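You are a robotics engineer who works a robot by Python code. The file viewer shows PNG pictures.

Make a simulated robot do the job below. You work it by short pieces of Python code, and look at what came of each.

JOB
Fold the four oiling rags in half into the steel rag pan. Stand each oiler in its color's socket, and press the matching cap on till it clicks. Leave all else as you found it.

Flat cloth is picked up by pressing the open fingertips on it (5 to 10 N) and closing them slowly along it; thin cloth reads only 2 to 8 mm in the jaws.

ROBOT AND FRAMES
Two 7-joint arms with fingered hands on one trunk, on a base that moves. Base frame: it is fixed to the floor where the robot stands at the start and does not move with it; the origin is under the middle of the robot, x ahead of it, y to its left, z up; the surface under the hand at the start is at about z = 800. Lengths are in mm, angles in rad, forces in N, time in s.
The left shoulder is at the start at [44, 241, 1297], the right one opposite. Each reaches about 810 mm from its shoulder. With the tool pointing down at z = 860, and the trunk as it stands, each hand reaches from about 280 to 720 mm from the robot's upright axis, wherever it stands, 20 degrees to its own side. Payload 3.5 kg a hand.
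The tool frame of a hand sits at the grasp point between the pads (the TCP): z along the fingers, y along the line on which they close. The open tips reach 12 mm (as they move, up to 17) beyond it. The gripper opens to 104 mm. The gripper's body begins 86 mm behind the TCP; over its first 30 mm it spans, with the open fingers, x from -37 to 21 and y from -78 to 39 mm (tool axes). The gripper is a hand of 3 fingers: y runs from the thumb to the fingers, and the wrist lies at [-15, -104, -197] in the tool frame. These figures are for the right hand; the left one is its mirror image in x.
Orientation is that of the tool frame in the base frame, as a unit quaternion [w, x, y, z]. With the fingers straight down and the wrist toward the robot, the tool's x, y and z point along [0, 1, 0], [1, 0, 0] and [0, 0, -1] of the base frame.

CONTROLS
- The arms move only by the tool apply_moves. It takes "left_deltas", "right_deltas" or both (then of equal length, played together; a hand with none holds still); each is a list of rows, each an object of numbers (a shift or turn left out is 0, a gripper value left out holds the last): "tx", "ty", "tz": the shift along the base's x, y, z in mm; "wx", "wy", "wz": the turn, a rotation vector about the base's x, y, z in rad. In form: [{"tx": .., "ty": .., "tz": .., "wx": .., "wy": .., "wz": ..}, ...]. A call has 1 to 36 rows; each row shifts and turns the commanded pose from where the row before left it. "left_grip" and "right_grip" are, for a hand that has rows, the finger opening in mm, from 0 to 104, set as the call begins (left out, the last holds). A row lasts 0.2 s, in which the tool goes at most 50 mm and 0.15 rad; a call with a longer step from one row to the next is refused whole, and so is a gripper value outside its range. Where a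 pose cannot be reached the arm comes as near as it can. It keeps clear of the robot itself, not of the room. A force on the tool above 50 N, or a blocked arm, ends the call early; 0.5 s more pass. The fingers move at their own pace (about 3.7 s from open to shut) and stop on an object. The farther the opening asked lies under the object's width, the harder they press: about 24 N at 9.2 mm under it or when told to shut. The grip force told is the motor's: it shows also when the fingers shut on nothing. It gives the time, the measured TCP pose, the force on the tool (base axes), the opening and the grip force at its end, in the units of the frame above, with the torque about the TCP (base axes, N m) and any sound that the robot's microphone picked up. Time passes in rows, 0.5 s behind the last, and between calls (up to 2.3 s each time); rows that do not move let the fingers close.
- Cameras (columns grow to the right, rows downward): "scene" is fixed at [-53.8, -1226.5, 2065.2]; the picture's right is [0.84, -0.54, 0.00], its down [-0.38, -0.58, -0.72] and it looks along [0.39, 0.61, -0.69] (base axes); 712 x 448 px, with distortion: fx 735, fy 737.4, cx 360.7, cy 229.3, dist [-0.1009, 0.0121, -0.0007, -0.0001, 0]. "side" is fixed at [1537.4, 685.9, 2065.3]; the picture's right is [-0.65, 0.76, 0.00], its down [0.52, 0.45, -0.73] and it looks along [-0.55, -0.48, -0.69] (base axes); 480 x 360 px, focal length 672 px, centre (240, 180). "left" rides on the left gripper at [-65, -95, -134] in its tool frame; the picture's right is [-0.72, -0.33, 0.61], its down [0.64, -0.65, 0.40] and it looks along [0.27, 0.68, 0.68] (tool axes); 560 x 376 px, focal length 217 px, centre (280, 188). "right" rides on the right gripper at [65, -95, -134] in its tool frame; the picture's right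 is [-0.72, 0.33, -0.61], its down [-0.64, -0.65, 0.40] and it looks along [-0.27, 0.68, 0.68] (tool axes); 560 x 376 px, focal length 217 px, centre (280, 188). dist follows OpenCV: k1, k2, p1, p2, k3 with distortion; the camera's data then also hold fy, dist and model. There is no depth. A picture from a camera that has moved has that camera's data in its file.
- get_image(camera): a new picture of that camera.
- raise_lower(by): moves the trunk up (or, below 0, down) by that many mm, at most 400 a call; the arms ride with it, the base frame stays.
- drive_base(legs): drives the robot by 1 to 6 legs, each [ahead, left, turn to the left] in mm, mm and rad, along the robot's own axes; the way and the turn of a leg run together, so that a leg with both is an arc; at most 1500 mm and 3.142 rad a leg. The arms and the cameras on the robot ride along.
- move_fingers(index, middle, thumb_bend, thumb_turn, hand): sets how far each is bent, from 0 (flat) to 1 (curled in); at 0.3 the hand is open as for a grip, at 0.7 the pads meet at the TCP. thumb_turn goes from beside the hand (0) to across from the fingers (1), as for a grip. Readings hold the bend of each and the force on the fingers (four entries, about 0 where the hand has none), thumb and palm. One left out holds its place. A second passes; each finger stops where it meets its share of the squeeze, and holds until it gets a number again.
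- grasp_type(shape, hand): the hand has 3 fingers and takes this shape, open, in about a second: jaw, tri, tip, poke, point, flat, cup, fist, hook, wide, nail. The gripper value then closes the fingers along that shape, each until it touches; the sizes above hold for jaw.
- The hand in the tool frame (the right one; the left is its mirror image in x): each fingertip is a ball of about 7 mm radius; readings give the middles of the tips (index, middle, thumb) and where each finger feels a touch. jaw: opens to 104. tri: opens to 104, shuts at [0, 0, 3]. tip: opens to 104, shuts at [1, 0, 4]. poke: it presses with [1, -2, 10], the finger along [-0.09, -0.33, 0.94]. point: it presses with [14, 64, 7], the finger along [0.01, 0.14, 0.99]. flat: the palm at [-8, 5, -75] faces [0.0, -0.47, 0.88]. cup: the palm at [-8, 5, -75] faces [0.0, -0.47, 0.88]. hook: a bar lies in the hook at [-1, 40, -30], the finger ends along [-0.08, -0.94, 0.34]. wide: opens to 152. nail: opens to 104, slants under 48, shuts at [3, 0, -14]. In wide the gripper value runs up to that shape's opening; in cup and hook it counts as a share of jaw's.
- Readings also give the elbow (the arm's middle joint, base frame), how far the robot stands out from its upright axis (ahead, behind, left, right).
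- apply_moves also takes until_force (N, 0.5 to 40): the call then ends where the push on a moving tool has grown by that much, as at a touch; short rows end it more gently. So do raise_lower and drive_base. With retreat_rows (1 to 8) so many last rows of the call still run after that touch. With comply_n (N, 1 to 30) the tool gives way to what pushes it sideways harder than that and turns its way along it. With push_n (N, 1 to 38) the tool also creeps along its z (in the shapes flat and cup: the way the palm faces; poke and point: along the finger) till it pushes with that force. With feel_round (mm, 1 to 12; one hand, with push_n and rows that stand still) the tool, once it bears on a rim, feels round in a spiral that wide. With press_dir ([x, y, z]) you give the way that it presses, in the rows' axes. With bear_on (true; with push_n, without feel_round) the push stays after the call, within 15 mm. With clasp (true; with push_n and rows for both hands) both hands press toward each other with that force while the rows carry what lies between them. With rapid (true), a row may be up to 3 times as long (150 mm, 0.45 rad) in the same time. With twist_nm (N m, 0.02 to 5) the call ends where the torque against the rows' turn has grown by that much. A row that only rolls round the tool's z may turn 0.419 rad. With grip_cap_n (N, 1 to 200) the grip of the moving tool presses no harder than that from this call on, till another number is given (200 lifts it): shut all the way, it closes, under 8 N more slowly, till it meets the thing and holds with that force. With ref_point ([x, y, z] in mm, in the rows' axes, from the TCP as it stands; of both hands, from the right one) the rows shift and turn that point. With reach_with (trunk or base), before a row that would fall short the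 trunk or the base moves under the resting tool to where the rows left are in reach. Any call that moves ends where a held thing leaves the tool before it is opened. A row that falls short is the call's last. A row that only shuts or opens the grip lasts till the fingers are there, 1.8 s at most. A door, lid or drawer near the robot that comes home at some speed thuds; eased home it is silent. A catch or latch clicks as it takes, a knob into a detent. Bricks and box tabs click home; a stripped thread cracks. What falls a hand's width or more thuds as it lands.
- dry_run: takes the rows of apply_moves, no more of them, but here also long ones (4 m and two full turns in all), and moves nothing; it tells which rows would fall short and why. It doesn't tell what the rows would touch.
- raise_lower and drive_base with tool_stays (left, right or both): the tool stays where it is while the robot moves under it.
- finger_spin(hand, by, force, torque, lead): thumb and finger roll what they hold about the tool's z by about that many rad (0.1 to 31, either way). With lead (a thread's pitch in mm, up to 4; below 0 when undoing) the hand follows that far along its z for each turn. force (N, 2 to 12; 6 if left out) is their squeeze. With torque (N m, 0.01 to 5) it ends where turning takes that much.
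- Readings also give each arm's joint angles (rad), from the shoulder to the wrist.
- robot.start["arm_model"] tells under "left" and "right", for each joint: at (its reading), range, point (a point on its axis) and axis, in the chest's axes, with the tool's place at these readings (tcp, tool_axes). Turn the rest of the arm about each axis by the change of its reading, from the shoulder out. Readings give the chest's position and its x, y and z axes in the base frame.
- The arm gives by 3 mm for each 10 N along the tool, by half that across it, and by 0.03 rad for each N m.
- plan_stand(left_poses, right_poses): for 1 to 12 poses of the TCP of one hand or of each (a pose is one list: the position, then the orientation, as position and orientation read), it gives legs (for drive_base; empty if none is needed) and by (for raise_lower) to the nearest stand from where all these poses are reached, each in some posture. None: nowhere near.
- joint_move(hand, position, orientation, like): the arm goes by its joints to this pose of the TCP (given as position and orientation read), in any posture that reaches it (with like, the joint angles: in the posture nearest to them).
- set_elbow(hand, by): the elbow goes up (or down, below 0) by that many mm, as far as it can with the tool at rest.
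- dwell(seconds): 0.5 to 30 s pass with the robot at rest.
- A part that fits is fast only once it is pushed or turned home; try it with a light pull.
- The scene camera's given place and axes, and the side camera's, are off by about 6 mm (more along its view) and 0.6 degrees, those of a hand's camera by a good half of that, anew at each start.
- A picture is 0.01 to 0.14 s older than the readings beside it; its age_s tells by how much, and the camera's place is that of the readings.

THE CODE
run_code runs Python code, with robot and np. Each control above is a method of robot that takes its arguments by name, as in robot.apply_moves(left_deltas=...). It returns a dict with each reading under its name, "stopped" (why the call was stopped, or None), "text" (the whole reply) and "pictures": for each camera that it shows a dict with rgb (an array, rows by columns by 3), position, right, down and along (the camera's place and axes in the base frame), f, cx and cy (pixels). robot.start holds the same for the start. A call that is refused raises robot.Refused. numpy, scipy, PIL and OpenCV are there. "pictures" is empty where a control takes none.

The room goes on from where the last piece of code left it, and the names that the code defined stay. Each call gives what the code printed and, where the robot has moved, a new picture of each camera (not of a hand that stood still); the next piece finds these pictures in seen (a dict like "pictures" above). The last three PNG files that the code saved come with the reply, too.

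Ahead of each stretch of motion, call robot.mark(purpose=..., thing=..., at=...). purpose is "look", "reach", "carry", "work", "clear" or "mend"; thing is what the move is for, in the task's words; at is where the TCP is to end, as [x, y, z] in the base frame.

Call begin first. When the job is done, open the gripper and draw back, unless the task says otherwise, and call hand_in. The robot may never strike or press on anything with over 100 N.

Request:
begin()

```text
The code runs in /workdir/runs/start0.
time_s: 0.0
left_position: [409.8, 14.3, 1042.0]
left_orientation: [0.003, 0.705, 0.709, -0.001]
left_contact_force: [0.0, 0.0, 0.0]
left_ft_torque: [0.0, 0.0, 0.0]
left_opening: 103.7
left_finger_force: 0.0
left_shape: jaw
left_bend: [0.3, 0.3, 0.3, 0.97]
left_finger forces: [0.0, 0.0, 0.1, 0.0, 0.0, 0.0]
left_fingertips: [[-6.2, 57.5, 3.2], [10.6, 58.6, 3.8], [-0.1, -58.6, 2.4]]
left_joint angles: [0.503, -0.122, -0.728, 2.093, -0.253, -2.002, 0.606]
left_elbow: [189.0, 185.0, 1037.0]
right_position: [429.1, -394.7, 991.0]
right_orientation: [-0.001, 0.707, 0.707, -0.001]
right_contact_force: [0.0, 0.0, 0.0]
right_ft_torque: [0.0, 0.0, 0.0]
right_opening: 103.6
right_finger_force: 0.1
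right_shape: jaw
right_bend: [0.3, 0.3, 0.3, 0.97]
right_finger forces: [0.0, 0.1, 0.0, 0.1, 0.1, 0.1]
right_fingertips: [[5.6, 58.2, 3.3], [-11.1, 58.1, 4.3], [0.0, -59.1, 2.2]]
right_joint angles: [0.059, 0.747, 0.18, 2.072, 0.705, -1.412, 0.215]
right_elbow: [70.0, -449.0, 1079.0]
trunk travel left (down, up): [-392.0, 362.0]
robot x, y, heading: [-0.2, 1.5, 0.001]
stands out: [500.0, 240.0, 300.0, 520.0]
chest position: [23.6, -0.0, 1298.3]
chest axes: [[0.9979, 0.0, -0.0655], [0.0, 1.0, 0.0], [0.0655, 0.0, 0.9979]]
at 0 s; pictures: scene, right, left, side
```

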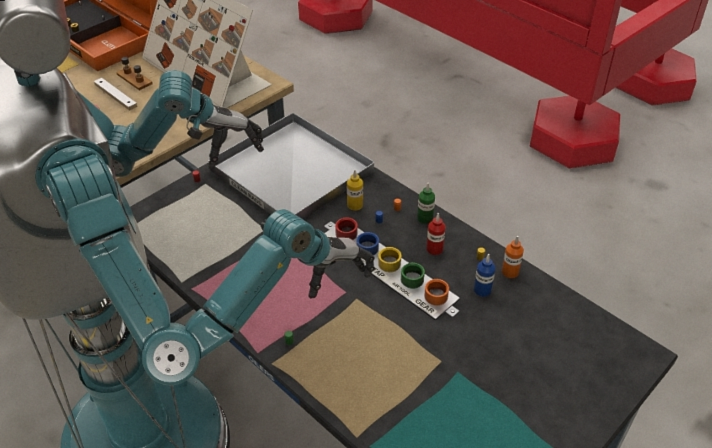

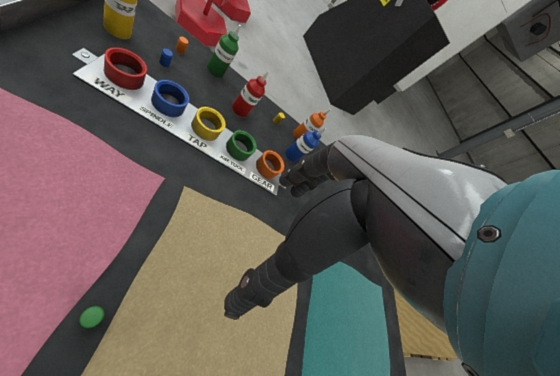

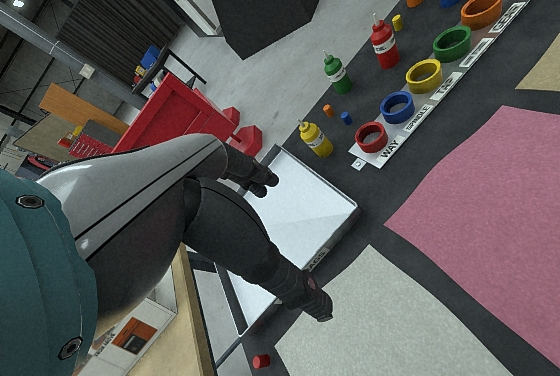

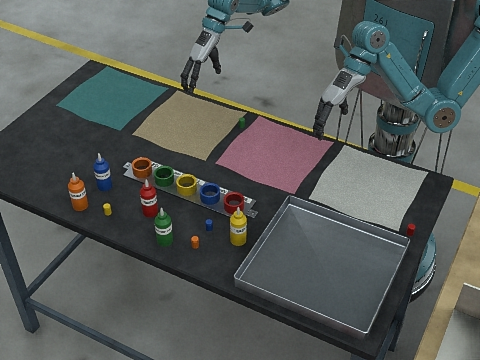

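```python
import numpy as np, cv2, os
from PIL import Image
print(os.getcwd())
S=robot.start
print([k for k in S.keys()])
for c,p in S['pictures'].items():
    print(c,{k:(v if k!='rgb' else v.shape) for k,v in p.items()})
print(S['arm_model'])
def up(p,name,s=3,box=None):
    im=Image.fromarray(np.asarray(p['rgb'] if isinstance(p,dict) else p).astype(np.uint8))
    if box: im=im.crop(box)
    im=im.resize((int(im.width*s),int(im.height*s)),Image.LANCZOS); im.save(name); return im
up(S['pictures']['scene'],'a.png',4,(120,100,560,448))
up(S['pictures']['side'],'b.png',4,(30,50,470,350))
```

```text
/workdir/runs/start0
['stopped', 'text', 'time_s', 'left_position', 'left_orientation', 'left_contact_force', 'left_ft_torque', 'left_opening', 'left_finger_force', 'left_shape', 'left_bend', 'left_finger forces', 'left_fingertips', 'left_joint angles', 'left_elbow', 'right_position', 'right_orientation', 'right_contact_force', 'right_ft_torque', 'right_opening', 'right_finger_force', 'right_shape', 'right_bend', 'right_finger forces', 'right_fingertips', 'right_joint angles', 'right_elbow', 'trunk travel left (down, up)', 'robot x, y, heading', 'stands out', 'chest position', 'chest axes', 'pictures', 'arm_model']
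scene {'position': array([  -53.8, -1226.5,  2065.2]), 'right': array([ 0.8398, -0.5429,  0.    ]), 'down': array([-0.3757, -0.5812, -0.7219]), 'along': array([ 0.3919,  0.6062, -0.692 ]), 'f': 735.0, 'cx': 360.7, 'cy': 229.3, 'fy': 737.4, 'dist': array([-1.009e-01,  1.210e-02, -7.000e-04, -1.000e-04,  0.000e+00]), 'model': 'radial', 'age_s': 0.016, 'rgb': (448, 712, 3)}
right {'position': array([ 333.8, -330.2, 1125.7]), 'right': array([ 0.327 , -0.7183,  0.6142]), 'down': array([-0.6532, -0.6414, -0.4024]), 'along': array([ 0.6829, -0.2695, -0.679 ]), 'f': 217.2, 'cx': 280.0, 'cy': 188.0, 'age_s': 0.032, 'rgb': (376, 560, 3)}
left {'position': array([ 315.9,  -50.6, 1175.8]), 'right': array([-0.3214, -0.7243, -0.6099]), 'down': array([-0.6562,  0.6348, -0.4081]), 'along': array([ 0.6828,  0.269 , -0.6793]), 'f': 217.2, 'cx': 280.0, 'cy': 188.0, 'age_s': 0.028, 'rgb': (376, 560, 3)}
side {'position': array([1537.4,  685.9, 2065.3]), 'right': array([-0.6545,  0.756 ,  0.    ]), 'down': array([ 0.518 ,  0.4485, -0.7284]), 'along': array([-0.5507, -0.4767, -0.6852]), 'f': 671.8, 'cx': 240.0, 'cy': 180.0, 'age_s': 0.015, 'rgb': (360, 480, 3)}
{'left': {'at': [0.503, -0.12217, -0.72815, 2.09265, -0.25237, -2.00172, 0.6058], 'range': [[-1.15192, 2.96706], [-0.40143, 2.56563], [-2.56563, 2.56563], [0.03491, 2.51327], [-2.86234, 2.86234], [-2.00713, 2.00713], [-3.00197, 3.00197]], 'point': [[20.0, 173.5, 0.0], [20.0, 240.5, 0.0], [63.3, 229.5, -78.7], [182.0, 184.8, -249.9], [228.9, 126.7, -193.5], [284.7, 29.8, -40.7], [320.6, 29.7, -82.3]], 'axis': [[0.0, -1.0, 0.0], [0.8761, 0.0, 0.4821], [-0.4785, 0.1218, 0.8696], [-0.6269, -0.7408, -0.2412], [-0.2944, 0.5119, -0.807], [-0.427, -0.8259, -0.3681], [-0.6538, 0.0007, 0.7567]], 'slides': [False, False, False, False, False, False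, False], 'tcp': [402.1, 14.3, -230.5], 'tool_axes': [[-0.0048, 1.0, -0.0051], [0.9978, 0.0051, 0.0667], [0.0668, -0.0047, -0.9978]]}, 'right': {'at': [0.05882, 0.7477, 0.18012, 2.07136, 0.70494, -1.41162, 0.21537], 'range': [[-1.15192, 2.96706], [-0.40143, 2.56563], [-2.56563, 2.56563], [0.03491, 2.51327], [-2.86234, 2.86234], [-2.00713, 2.00713], [-3.00197, 3.00197]], 'point': [[20.0, -173.5, 0.0], [20.0, -240.5, 0.0], [23.9, -302.0, -66.2], [61.0, -449.4, -215.6], [149.9, -449.5, -186.3], [307.9, -409.6, -90.0], [343.8, -409.6, -131.6]], 'axis': [[0.0, -1.0, 0.0], [-0.9983, 0.0, -0.0589], [0.0432, -0.6799, -0.732], [-0.2182, -0.7214, 0.6572], [0.8346, 0.2111, 0.5088], [0.1616, -0.9768, 0.1402], [0.6521, -0.0009, -0.7581]], 'slides': [False, False, False, False, False, False, False], 'tcp': [424.9, -394.7, -280.1], 'tool_axes': [[0.0005, 1.0, -0.0008], [0.9979, -0.0004, 0.0646], [0.0646, -0.0009, -0.9979]]}}
at 0 s; pictures: a.png, b.png
```

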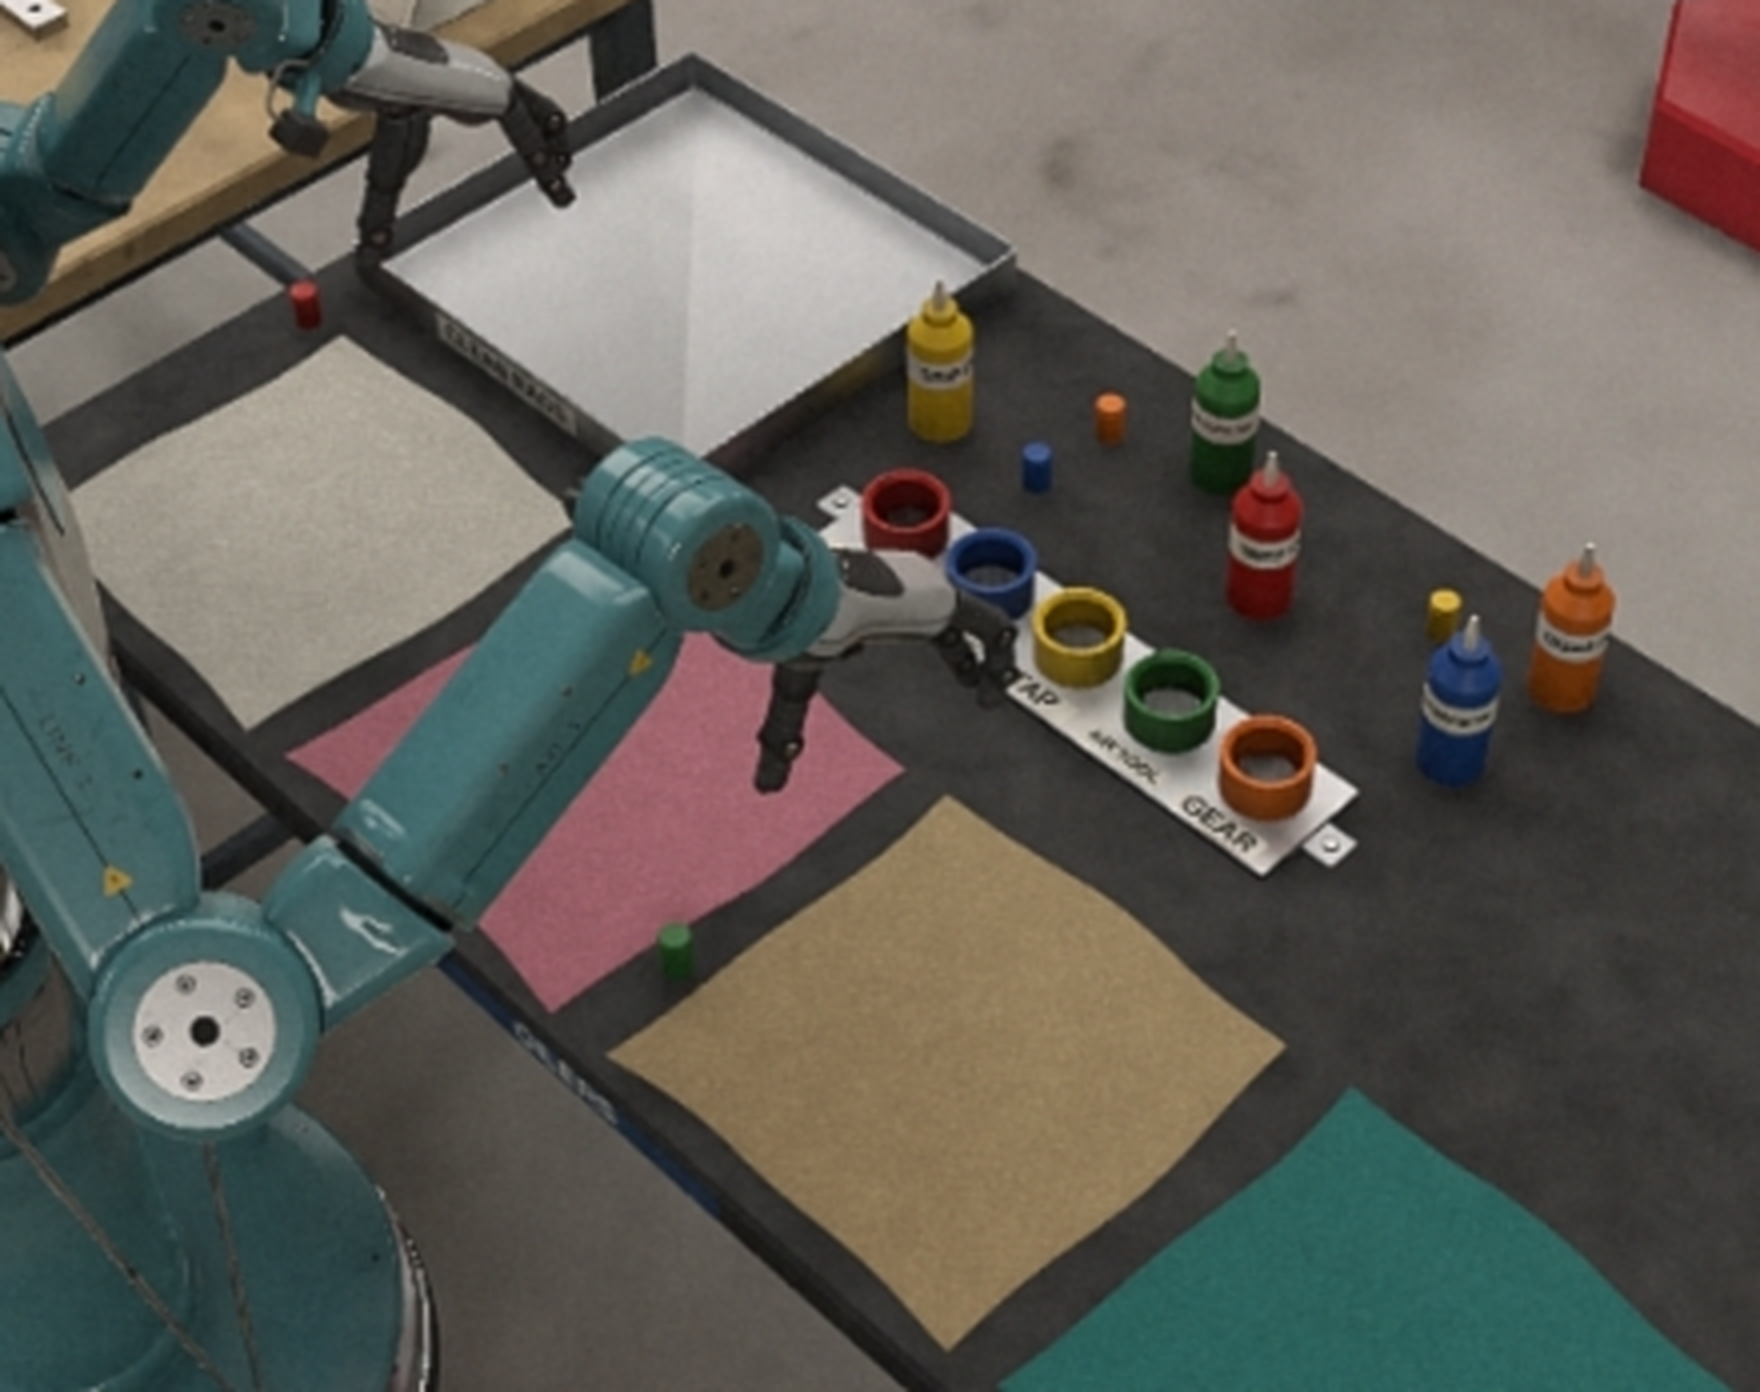

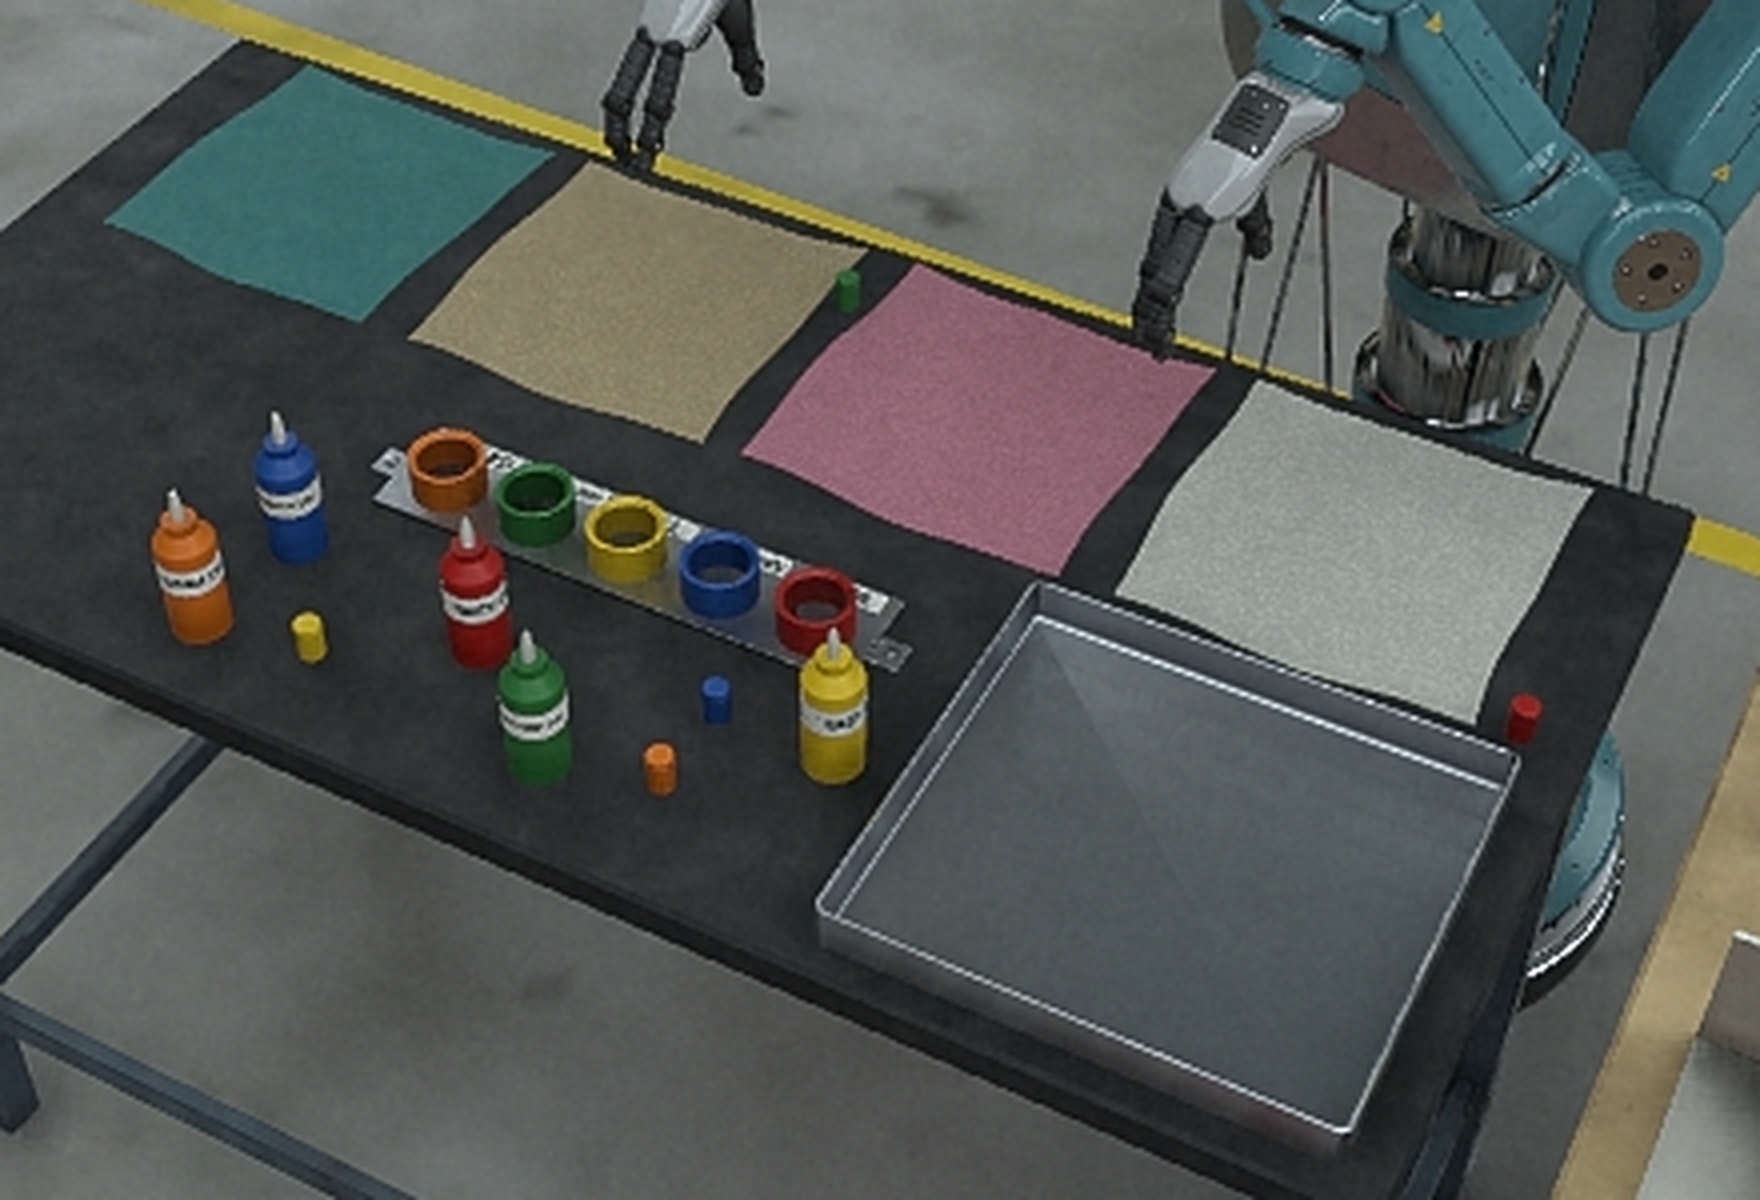

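```python
def K_of(p):
    return np.array([[p['f'],0,p['cx']],[0,p.get('fy',p['f']),p['cy']],[0,0,1.]])
def R_of(p):
    R=np.array([p['right'],p['down'],p['along']],float)
    U,_,Vt=np.linalg.svd(R); return U@Vt
def proj(p,X):
    X=np.atleast_2d(np.asarray(X,float))
    Y=(X-p['position'])@R_of(p).T
    x=Y[:,0]/Y[:,2]; y=Y[:,1]/Y[:,2]
    d=p.get('dist')
    if d is not None:
        k1,k2,p1,p2,k3=d; r2=x*x+y*y
        f=1+k1*r2+k2*r2**2+k3*r2**3
        x,y=x*f+2*p1*x*y+p2*(r2+2*x*x), y*f+p1*(r2+2*y*y)+2*p2*x*y
    return np.stack([p['f']*x+p['cx'],p.get('fy',p['f'])*y+p['cy']],1)
def ray(p,uv):
    uv=np.asarray(uv,float)
    d=p.get('dist')
    if d is not None:
        n=cv2.undistortPoints(uv.reshape(1,1,2),K_of(p),np.asarray(d,float)).ravel()
    else: n=np.array([(uv[0]-p['cx'])/p['f'],(uv[1]-p['cy'])/p['f']])
    v=R_of(p).T@np.array([n[0],n[1],1.]); return v/np.linalg.norm(v)
def hit(p,uv,z=800):
    v=ray(p,uv); o=np.asarray(p['position'],float); return o+v*(z-o[2])/v[2]
def tri(obs):
    A=np.zeros((3,3));b=np.zeros(3)
    for p,uv in obs:
        v=ray(p,uv);M=np.eye(3)-np.outer(v,v);A+=M;b+=M@p['position']
    X=np.linalg.solve(A,b)
    return X,[float(np.linalg.norm(np.cross(X-p['position'],ray(p,uv)))) for p,uv in obs]
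def ortho(p,z=800,xr=(230,950),yr=(-1000,450),s=1.2,grid=100):
    # up = +x, left = +y
    H=int((xr[1]-xr[0])*s);W=int((yr[1]-yr[0])*s)
    xs=xr[1]-(np.arange(H)+.5)/s; ys=yr[1]-(np.arange(W)+.5)/s
    X,Y=np.meshgrid(xs,ys,indexing='ij')
    P=np.stack([X.ravel(),Y.ravel(),np.full(X.size,z)],1)
    uv=proj(p,P); front=((P-p['position'])@R_of(p)[2])>0
    uv[~front]=-100
    im=cv2.remap(np.asarray(p['rgb']).astype(np.uint8),uv[:,0].reshape(H,W).astype(np.float32),uv[:,1].reshape(H,W).astype(np.float32),cv2.INTER_CUBIC)
    im=np.ascontiguousarray(im)
    if grid:
        ov=im.copy()
        for x in range(int(np.ceil(xr[0]/grid))*grid,int(xr[1])+1,grid):
            r=int((xr[1]-x)*s); cv2.line(ov,(0,r),(W,r),(0,255,255),1); cv2.putText(im,str(x),(2,r-2),0,0.45,(255,255,0),1);cv2.putText(ov,str(x),(2,r-2),0,0.45,(255,255,0),1)
        for y in range(int(np.ceil(yr[0]/grid))*grid,int(yr[1])+1,grid):
            c=int((yr[1]-y)*s); cv2.line(ov,(c,0),(c,H),(0,255,255),1); cv2.putText(im,str(y),(c+2,12),0,0.45,(255,255,0),1);cv2.putText(ov,str(y),(c+2,12),0,0.45,(255,255,0),1)
        im=cv2.addWeighted(im,0.65,ov,0.35,0)
    return im
P0=S['pictures']
Image.fromarray(ortho(P0['scene'])).save('a.png')
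Image.fromarray(ortho(P0['side'])).save('b.png')
Image.fromarray(np.vstack([ortho(P0['left'],s=1.0),ortho(P0['right'],s=1.0)])).save('c.png')
```

```text
at 0 s; pictures: a.png, b.png, c.png
```

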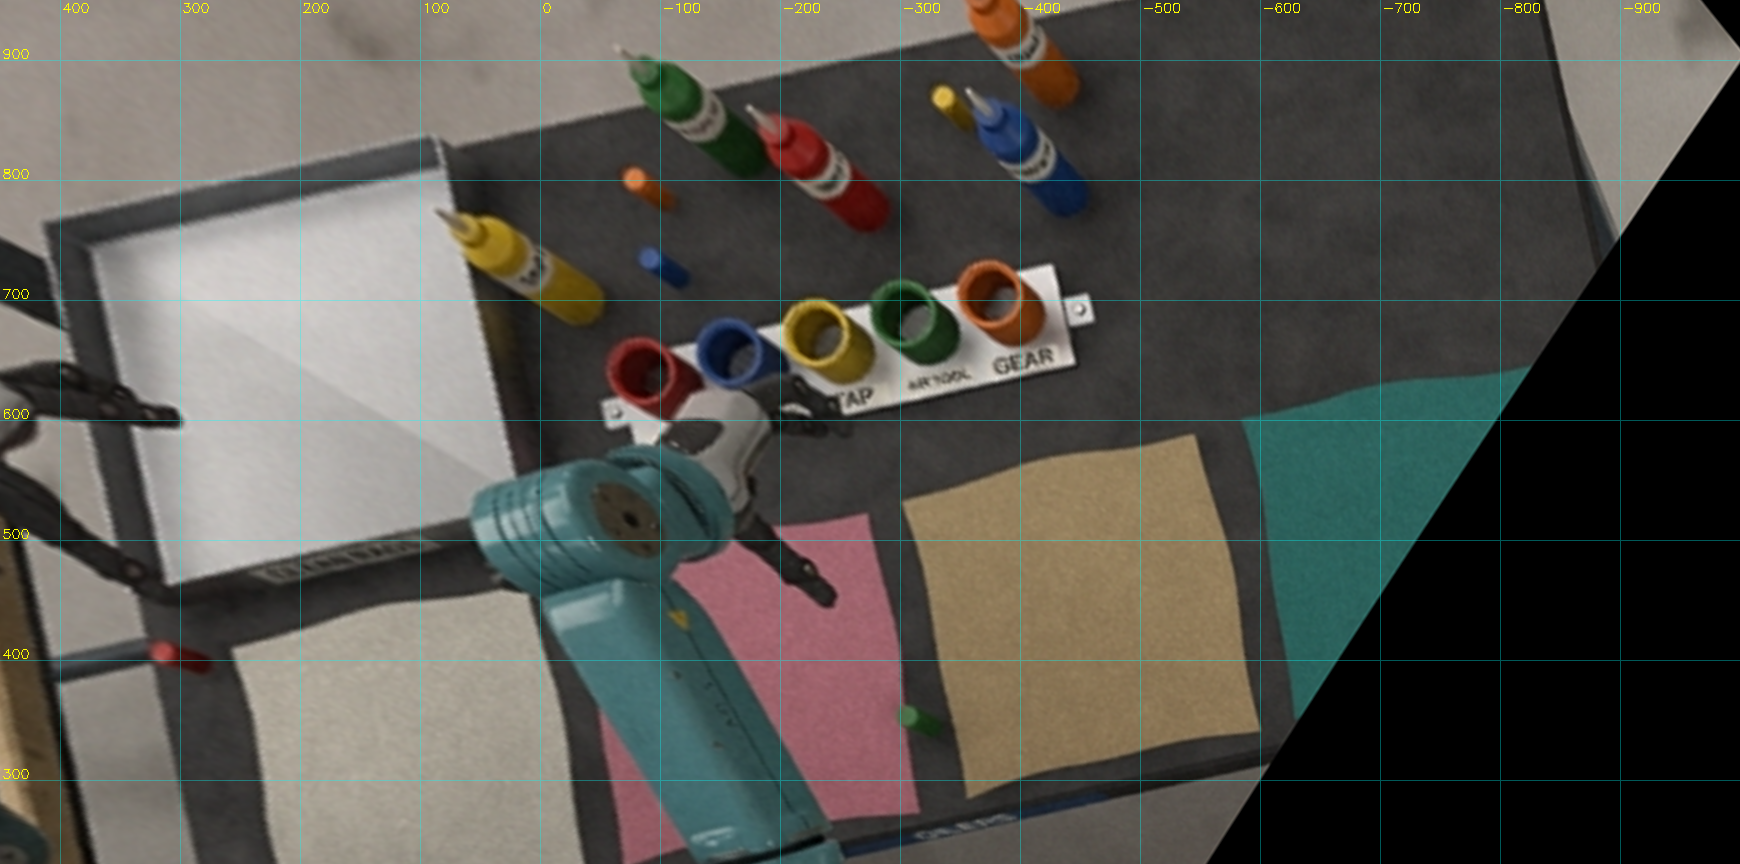

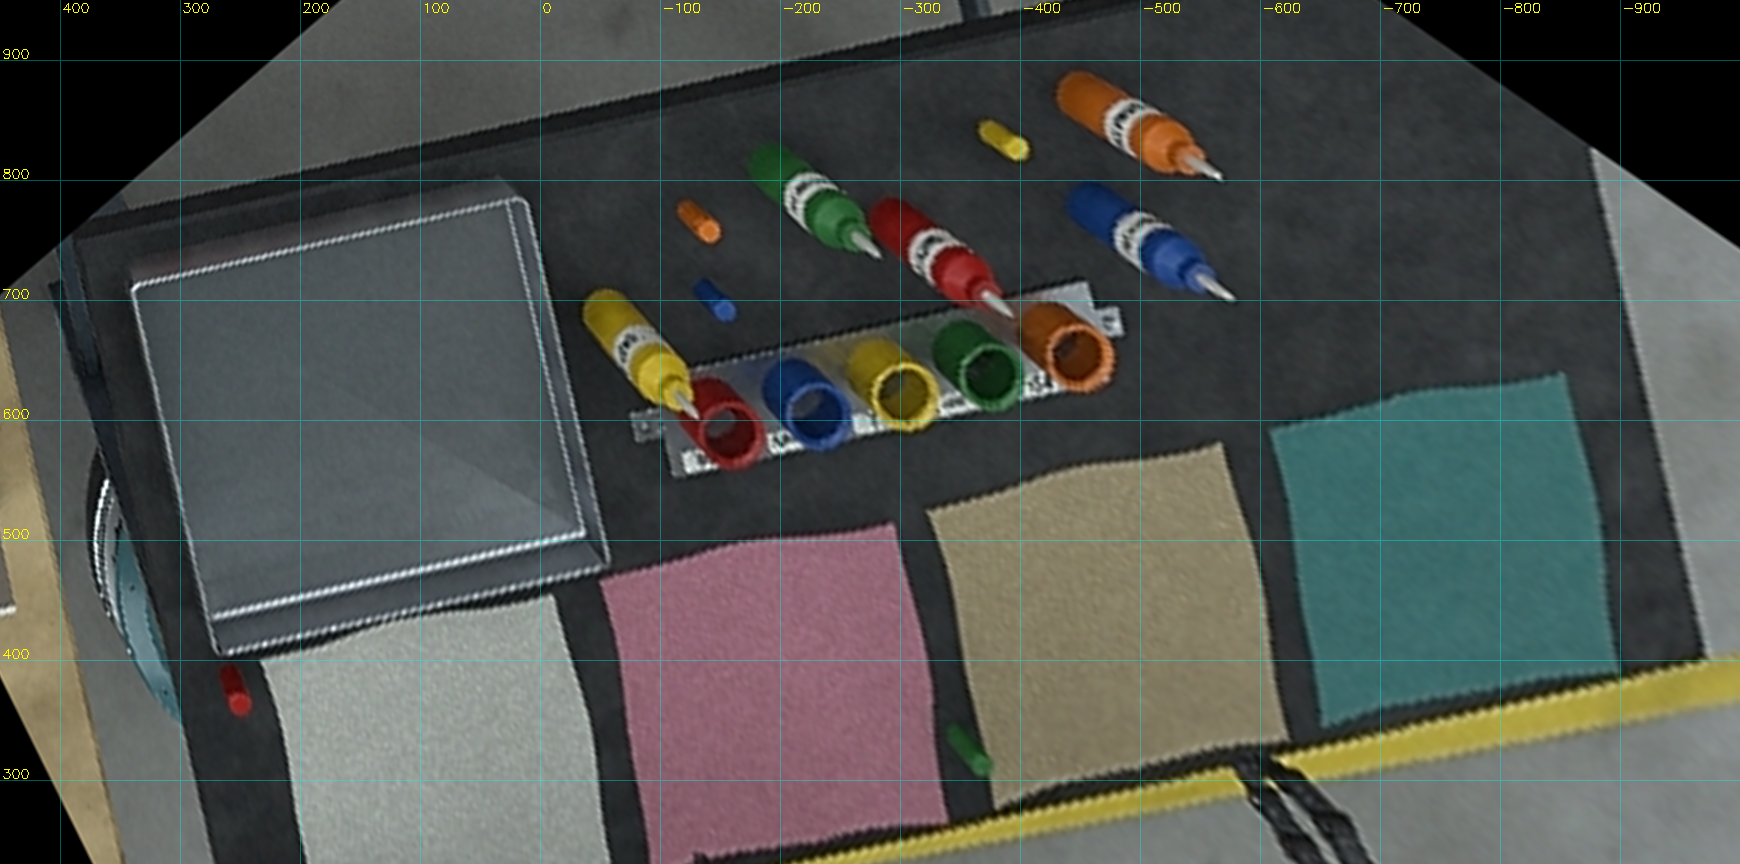

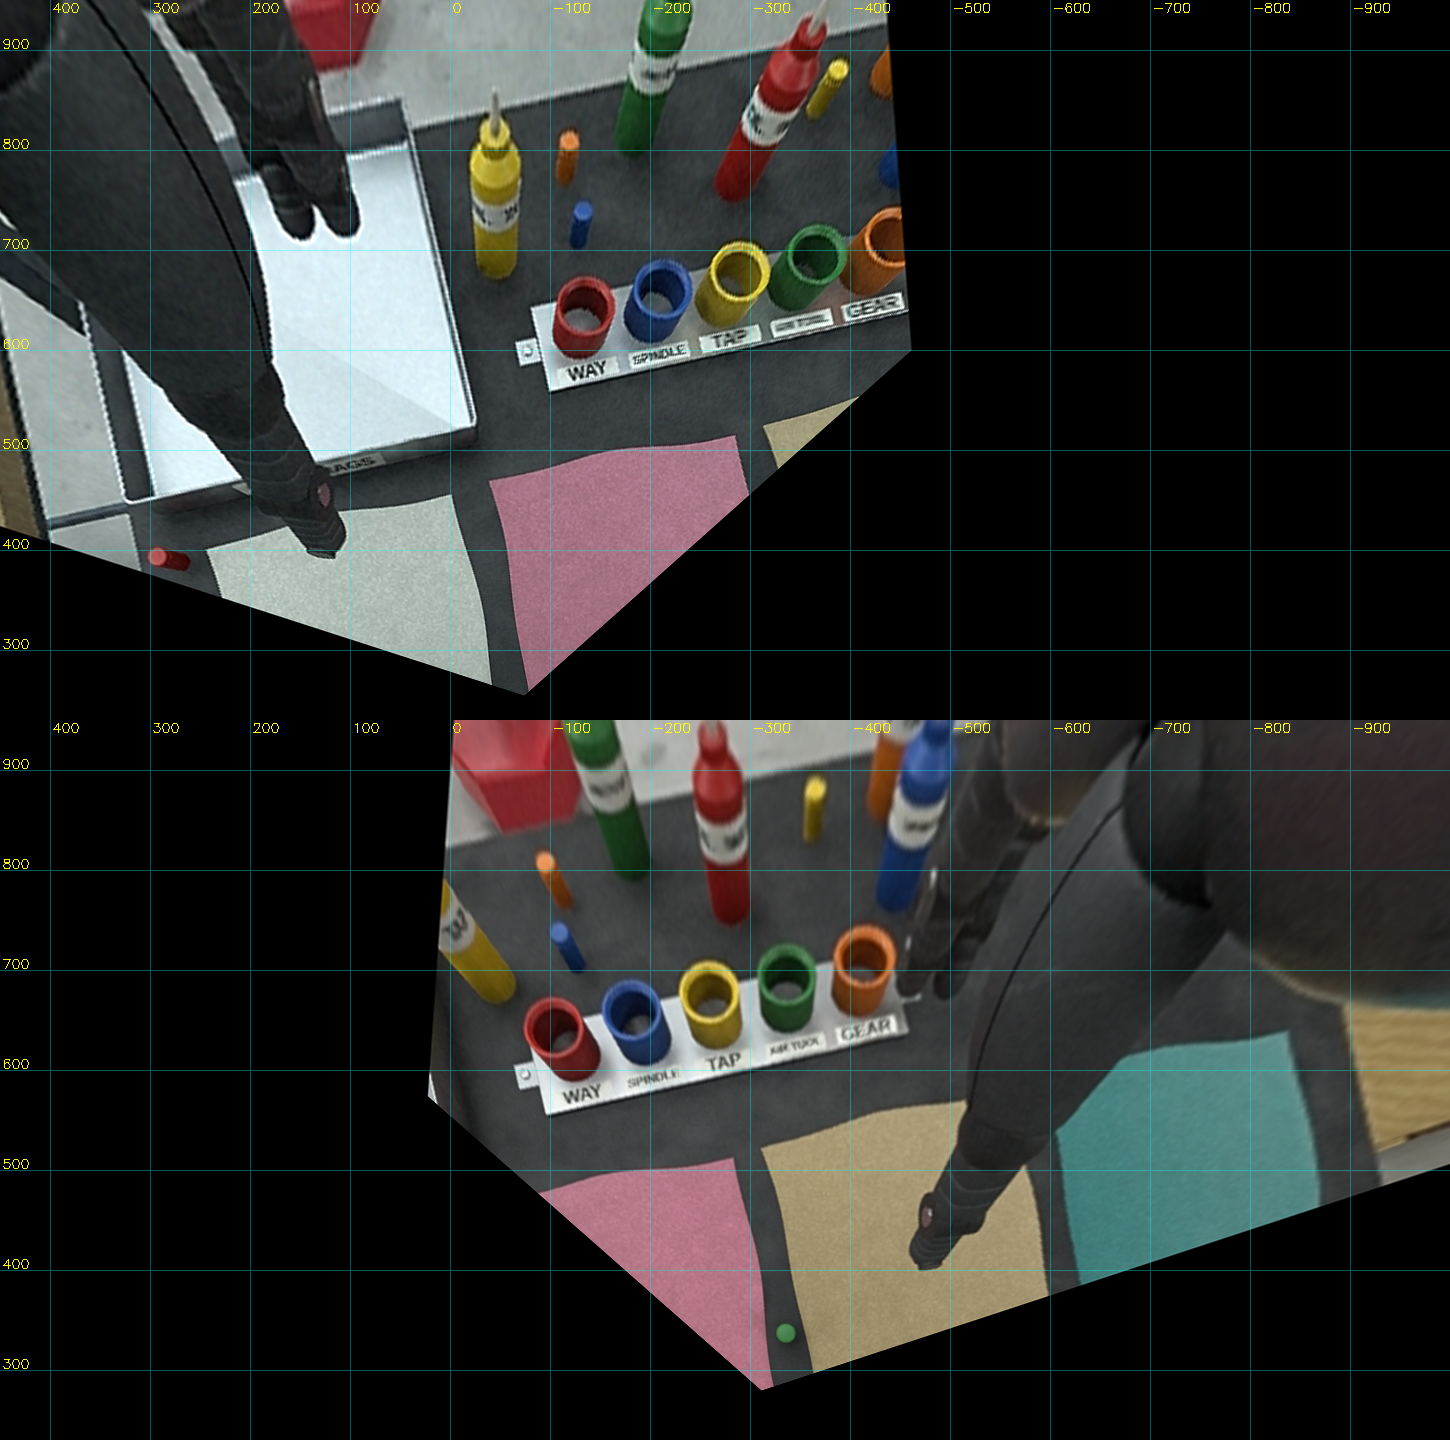

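```python
def zoom(p,box,s=6,step=10,marks=None,gain=1.0):
    im=np.asarray(p['rgb'] if isinstance(p,dict) else p).astype(np.float32)
    if gain!=1.0: im=255*(im/255)**(1/gain)
    im=im.clip(0,255).astype(np.uint8)
    x0,y0,x1,y1=box
    # pixel centre convention: pixel i has coordinate i
    M=np.array([[s,0,-x0*s],[0,s,-y0*s]],float)
    o=cv2.warpAffine(im,M,(int((x1-x0)*s),int((y1-y0)*s)),flags=cv2.INTER_CUBIC)
    o=np.ascontiguousarray(o)
    for x in range(int(np.ceil(x0/step))*step,int(x1),step):
        c=int((x-x0)*s);cv2.line(o,(c,0),(c,8),(255,255,0),1)
        if x%(2*step)==0: cv2.putText(o,str(x),(c-12,20),0,0.42,(255,255,0),1)
    for y in range(int(np.ceil(y0/step))*step,int(y1),step):
        c=int((y-y0)*s);cv2.line(o,(0,c),(8,c),(255,255,0),1)
        if y%(2*step)==0: cv2.putText(o,str(y),(10,c+4),0,0.42,(255,255,0),1)
    if marks is not None:
        for m in marks:
            c=(int(round((m[0]-x0)*s)),int(round((m[1]-y0)*s)))
            cv2.circle(o,c,2,(0,255,255),-1)
    return o
def save(im,n): Image.fromarray(im).save(n)
a=robot.get_image(camera='scene')
print(a.keys())
q=a['pictures']['scene']
print(np.abs(q['rgb'].astype(float)-P0['scene']['rgb']).mean(), q['age_s'])
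save(zoom(P0['right'],(60,0,340,220),6),'a.png')
save(zoom(P0['left'],(270,0,560,260),6),'b.png')
```

```text
dict_keys(['stopped', 'text', 'taken', 'pictures'])
1.6007400765783841 0.016
at 0 s; pictures: a.png, b.png
```

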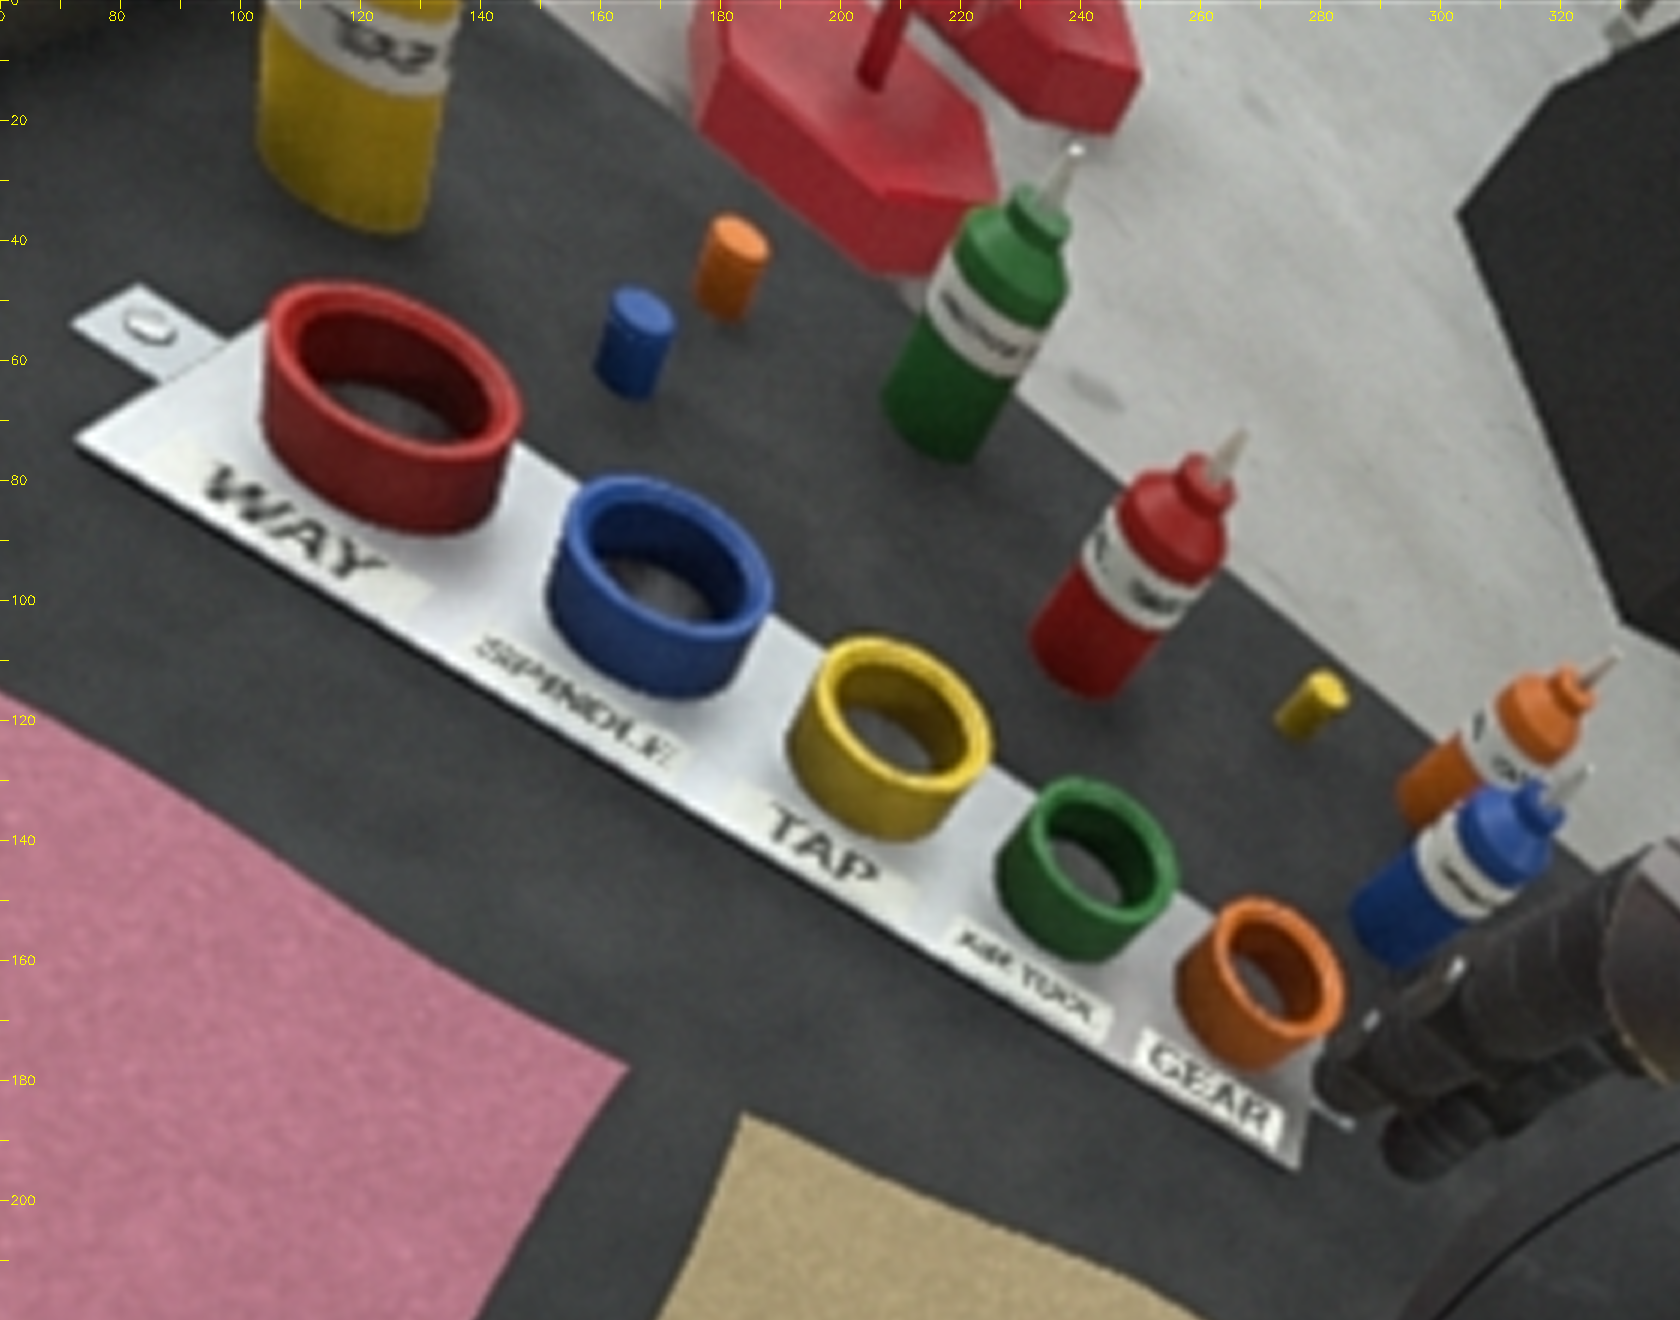

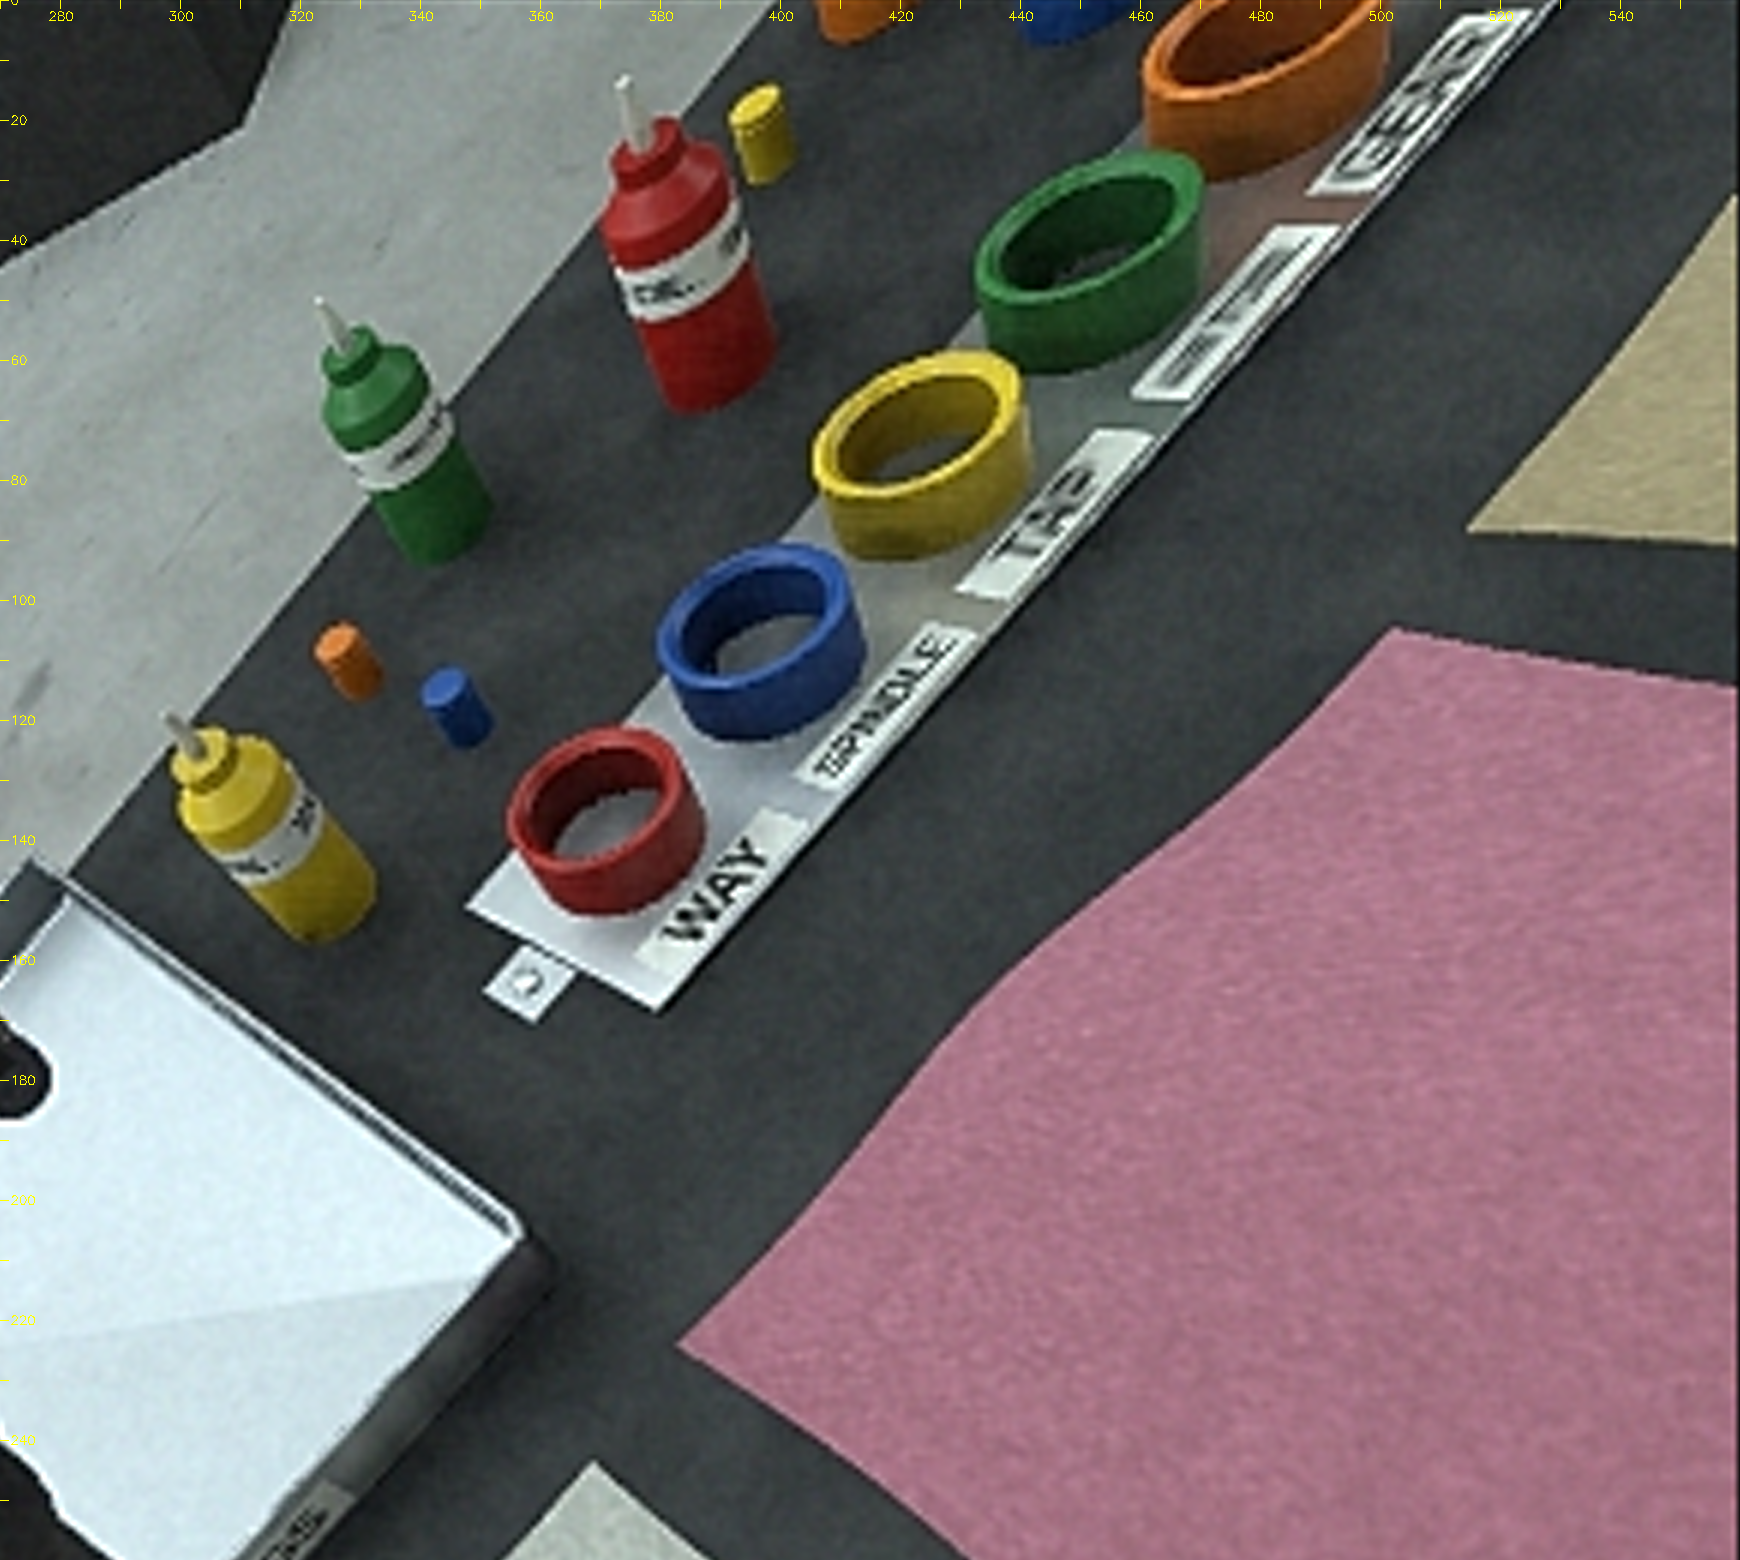

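```python
def avg(cam,n=6):
    ps=[robot.get_image(camera=cam)['pictures'][cam] for _ in range(n)]
    p=dict(ps[-1]); p['rgb']=np.mean([q['rgb'].astype(np.float32) for q in ps],0); return p
import time
t=time.time()
A0={c:avg(c,6) for c in ['scene','side','left','right']}
print(time.time()-t)
save(zoom(A0['scene'],(310,160,540,330),7),'a.png')
save(zoom(A0['side'],(50,140,280,260),7),'b.png')
```

```text
5.828074932098389
at 0 s; pictures: a.png, b.png
```

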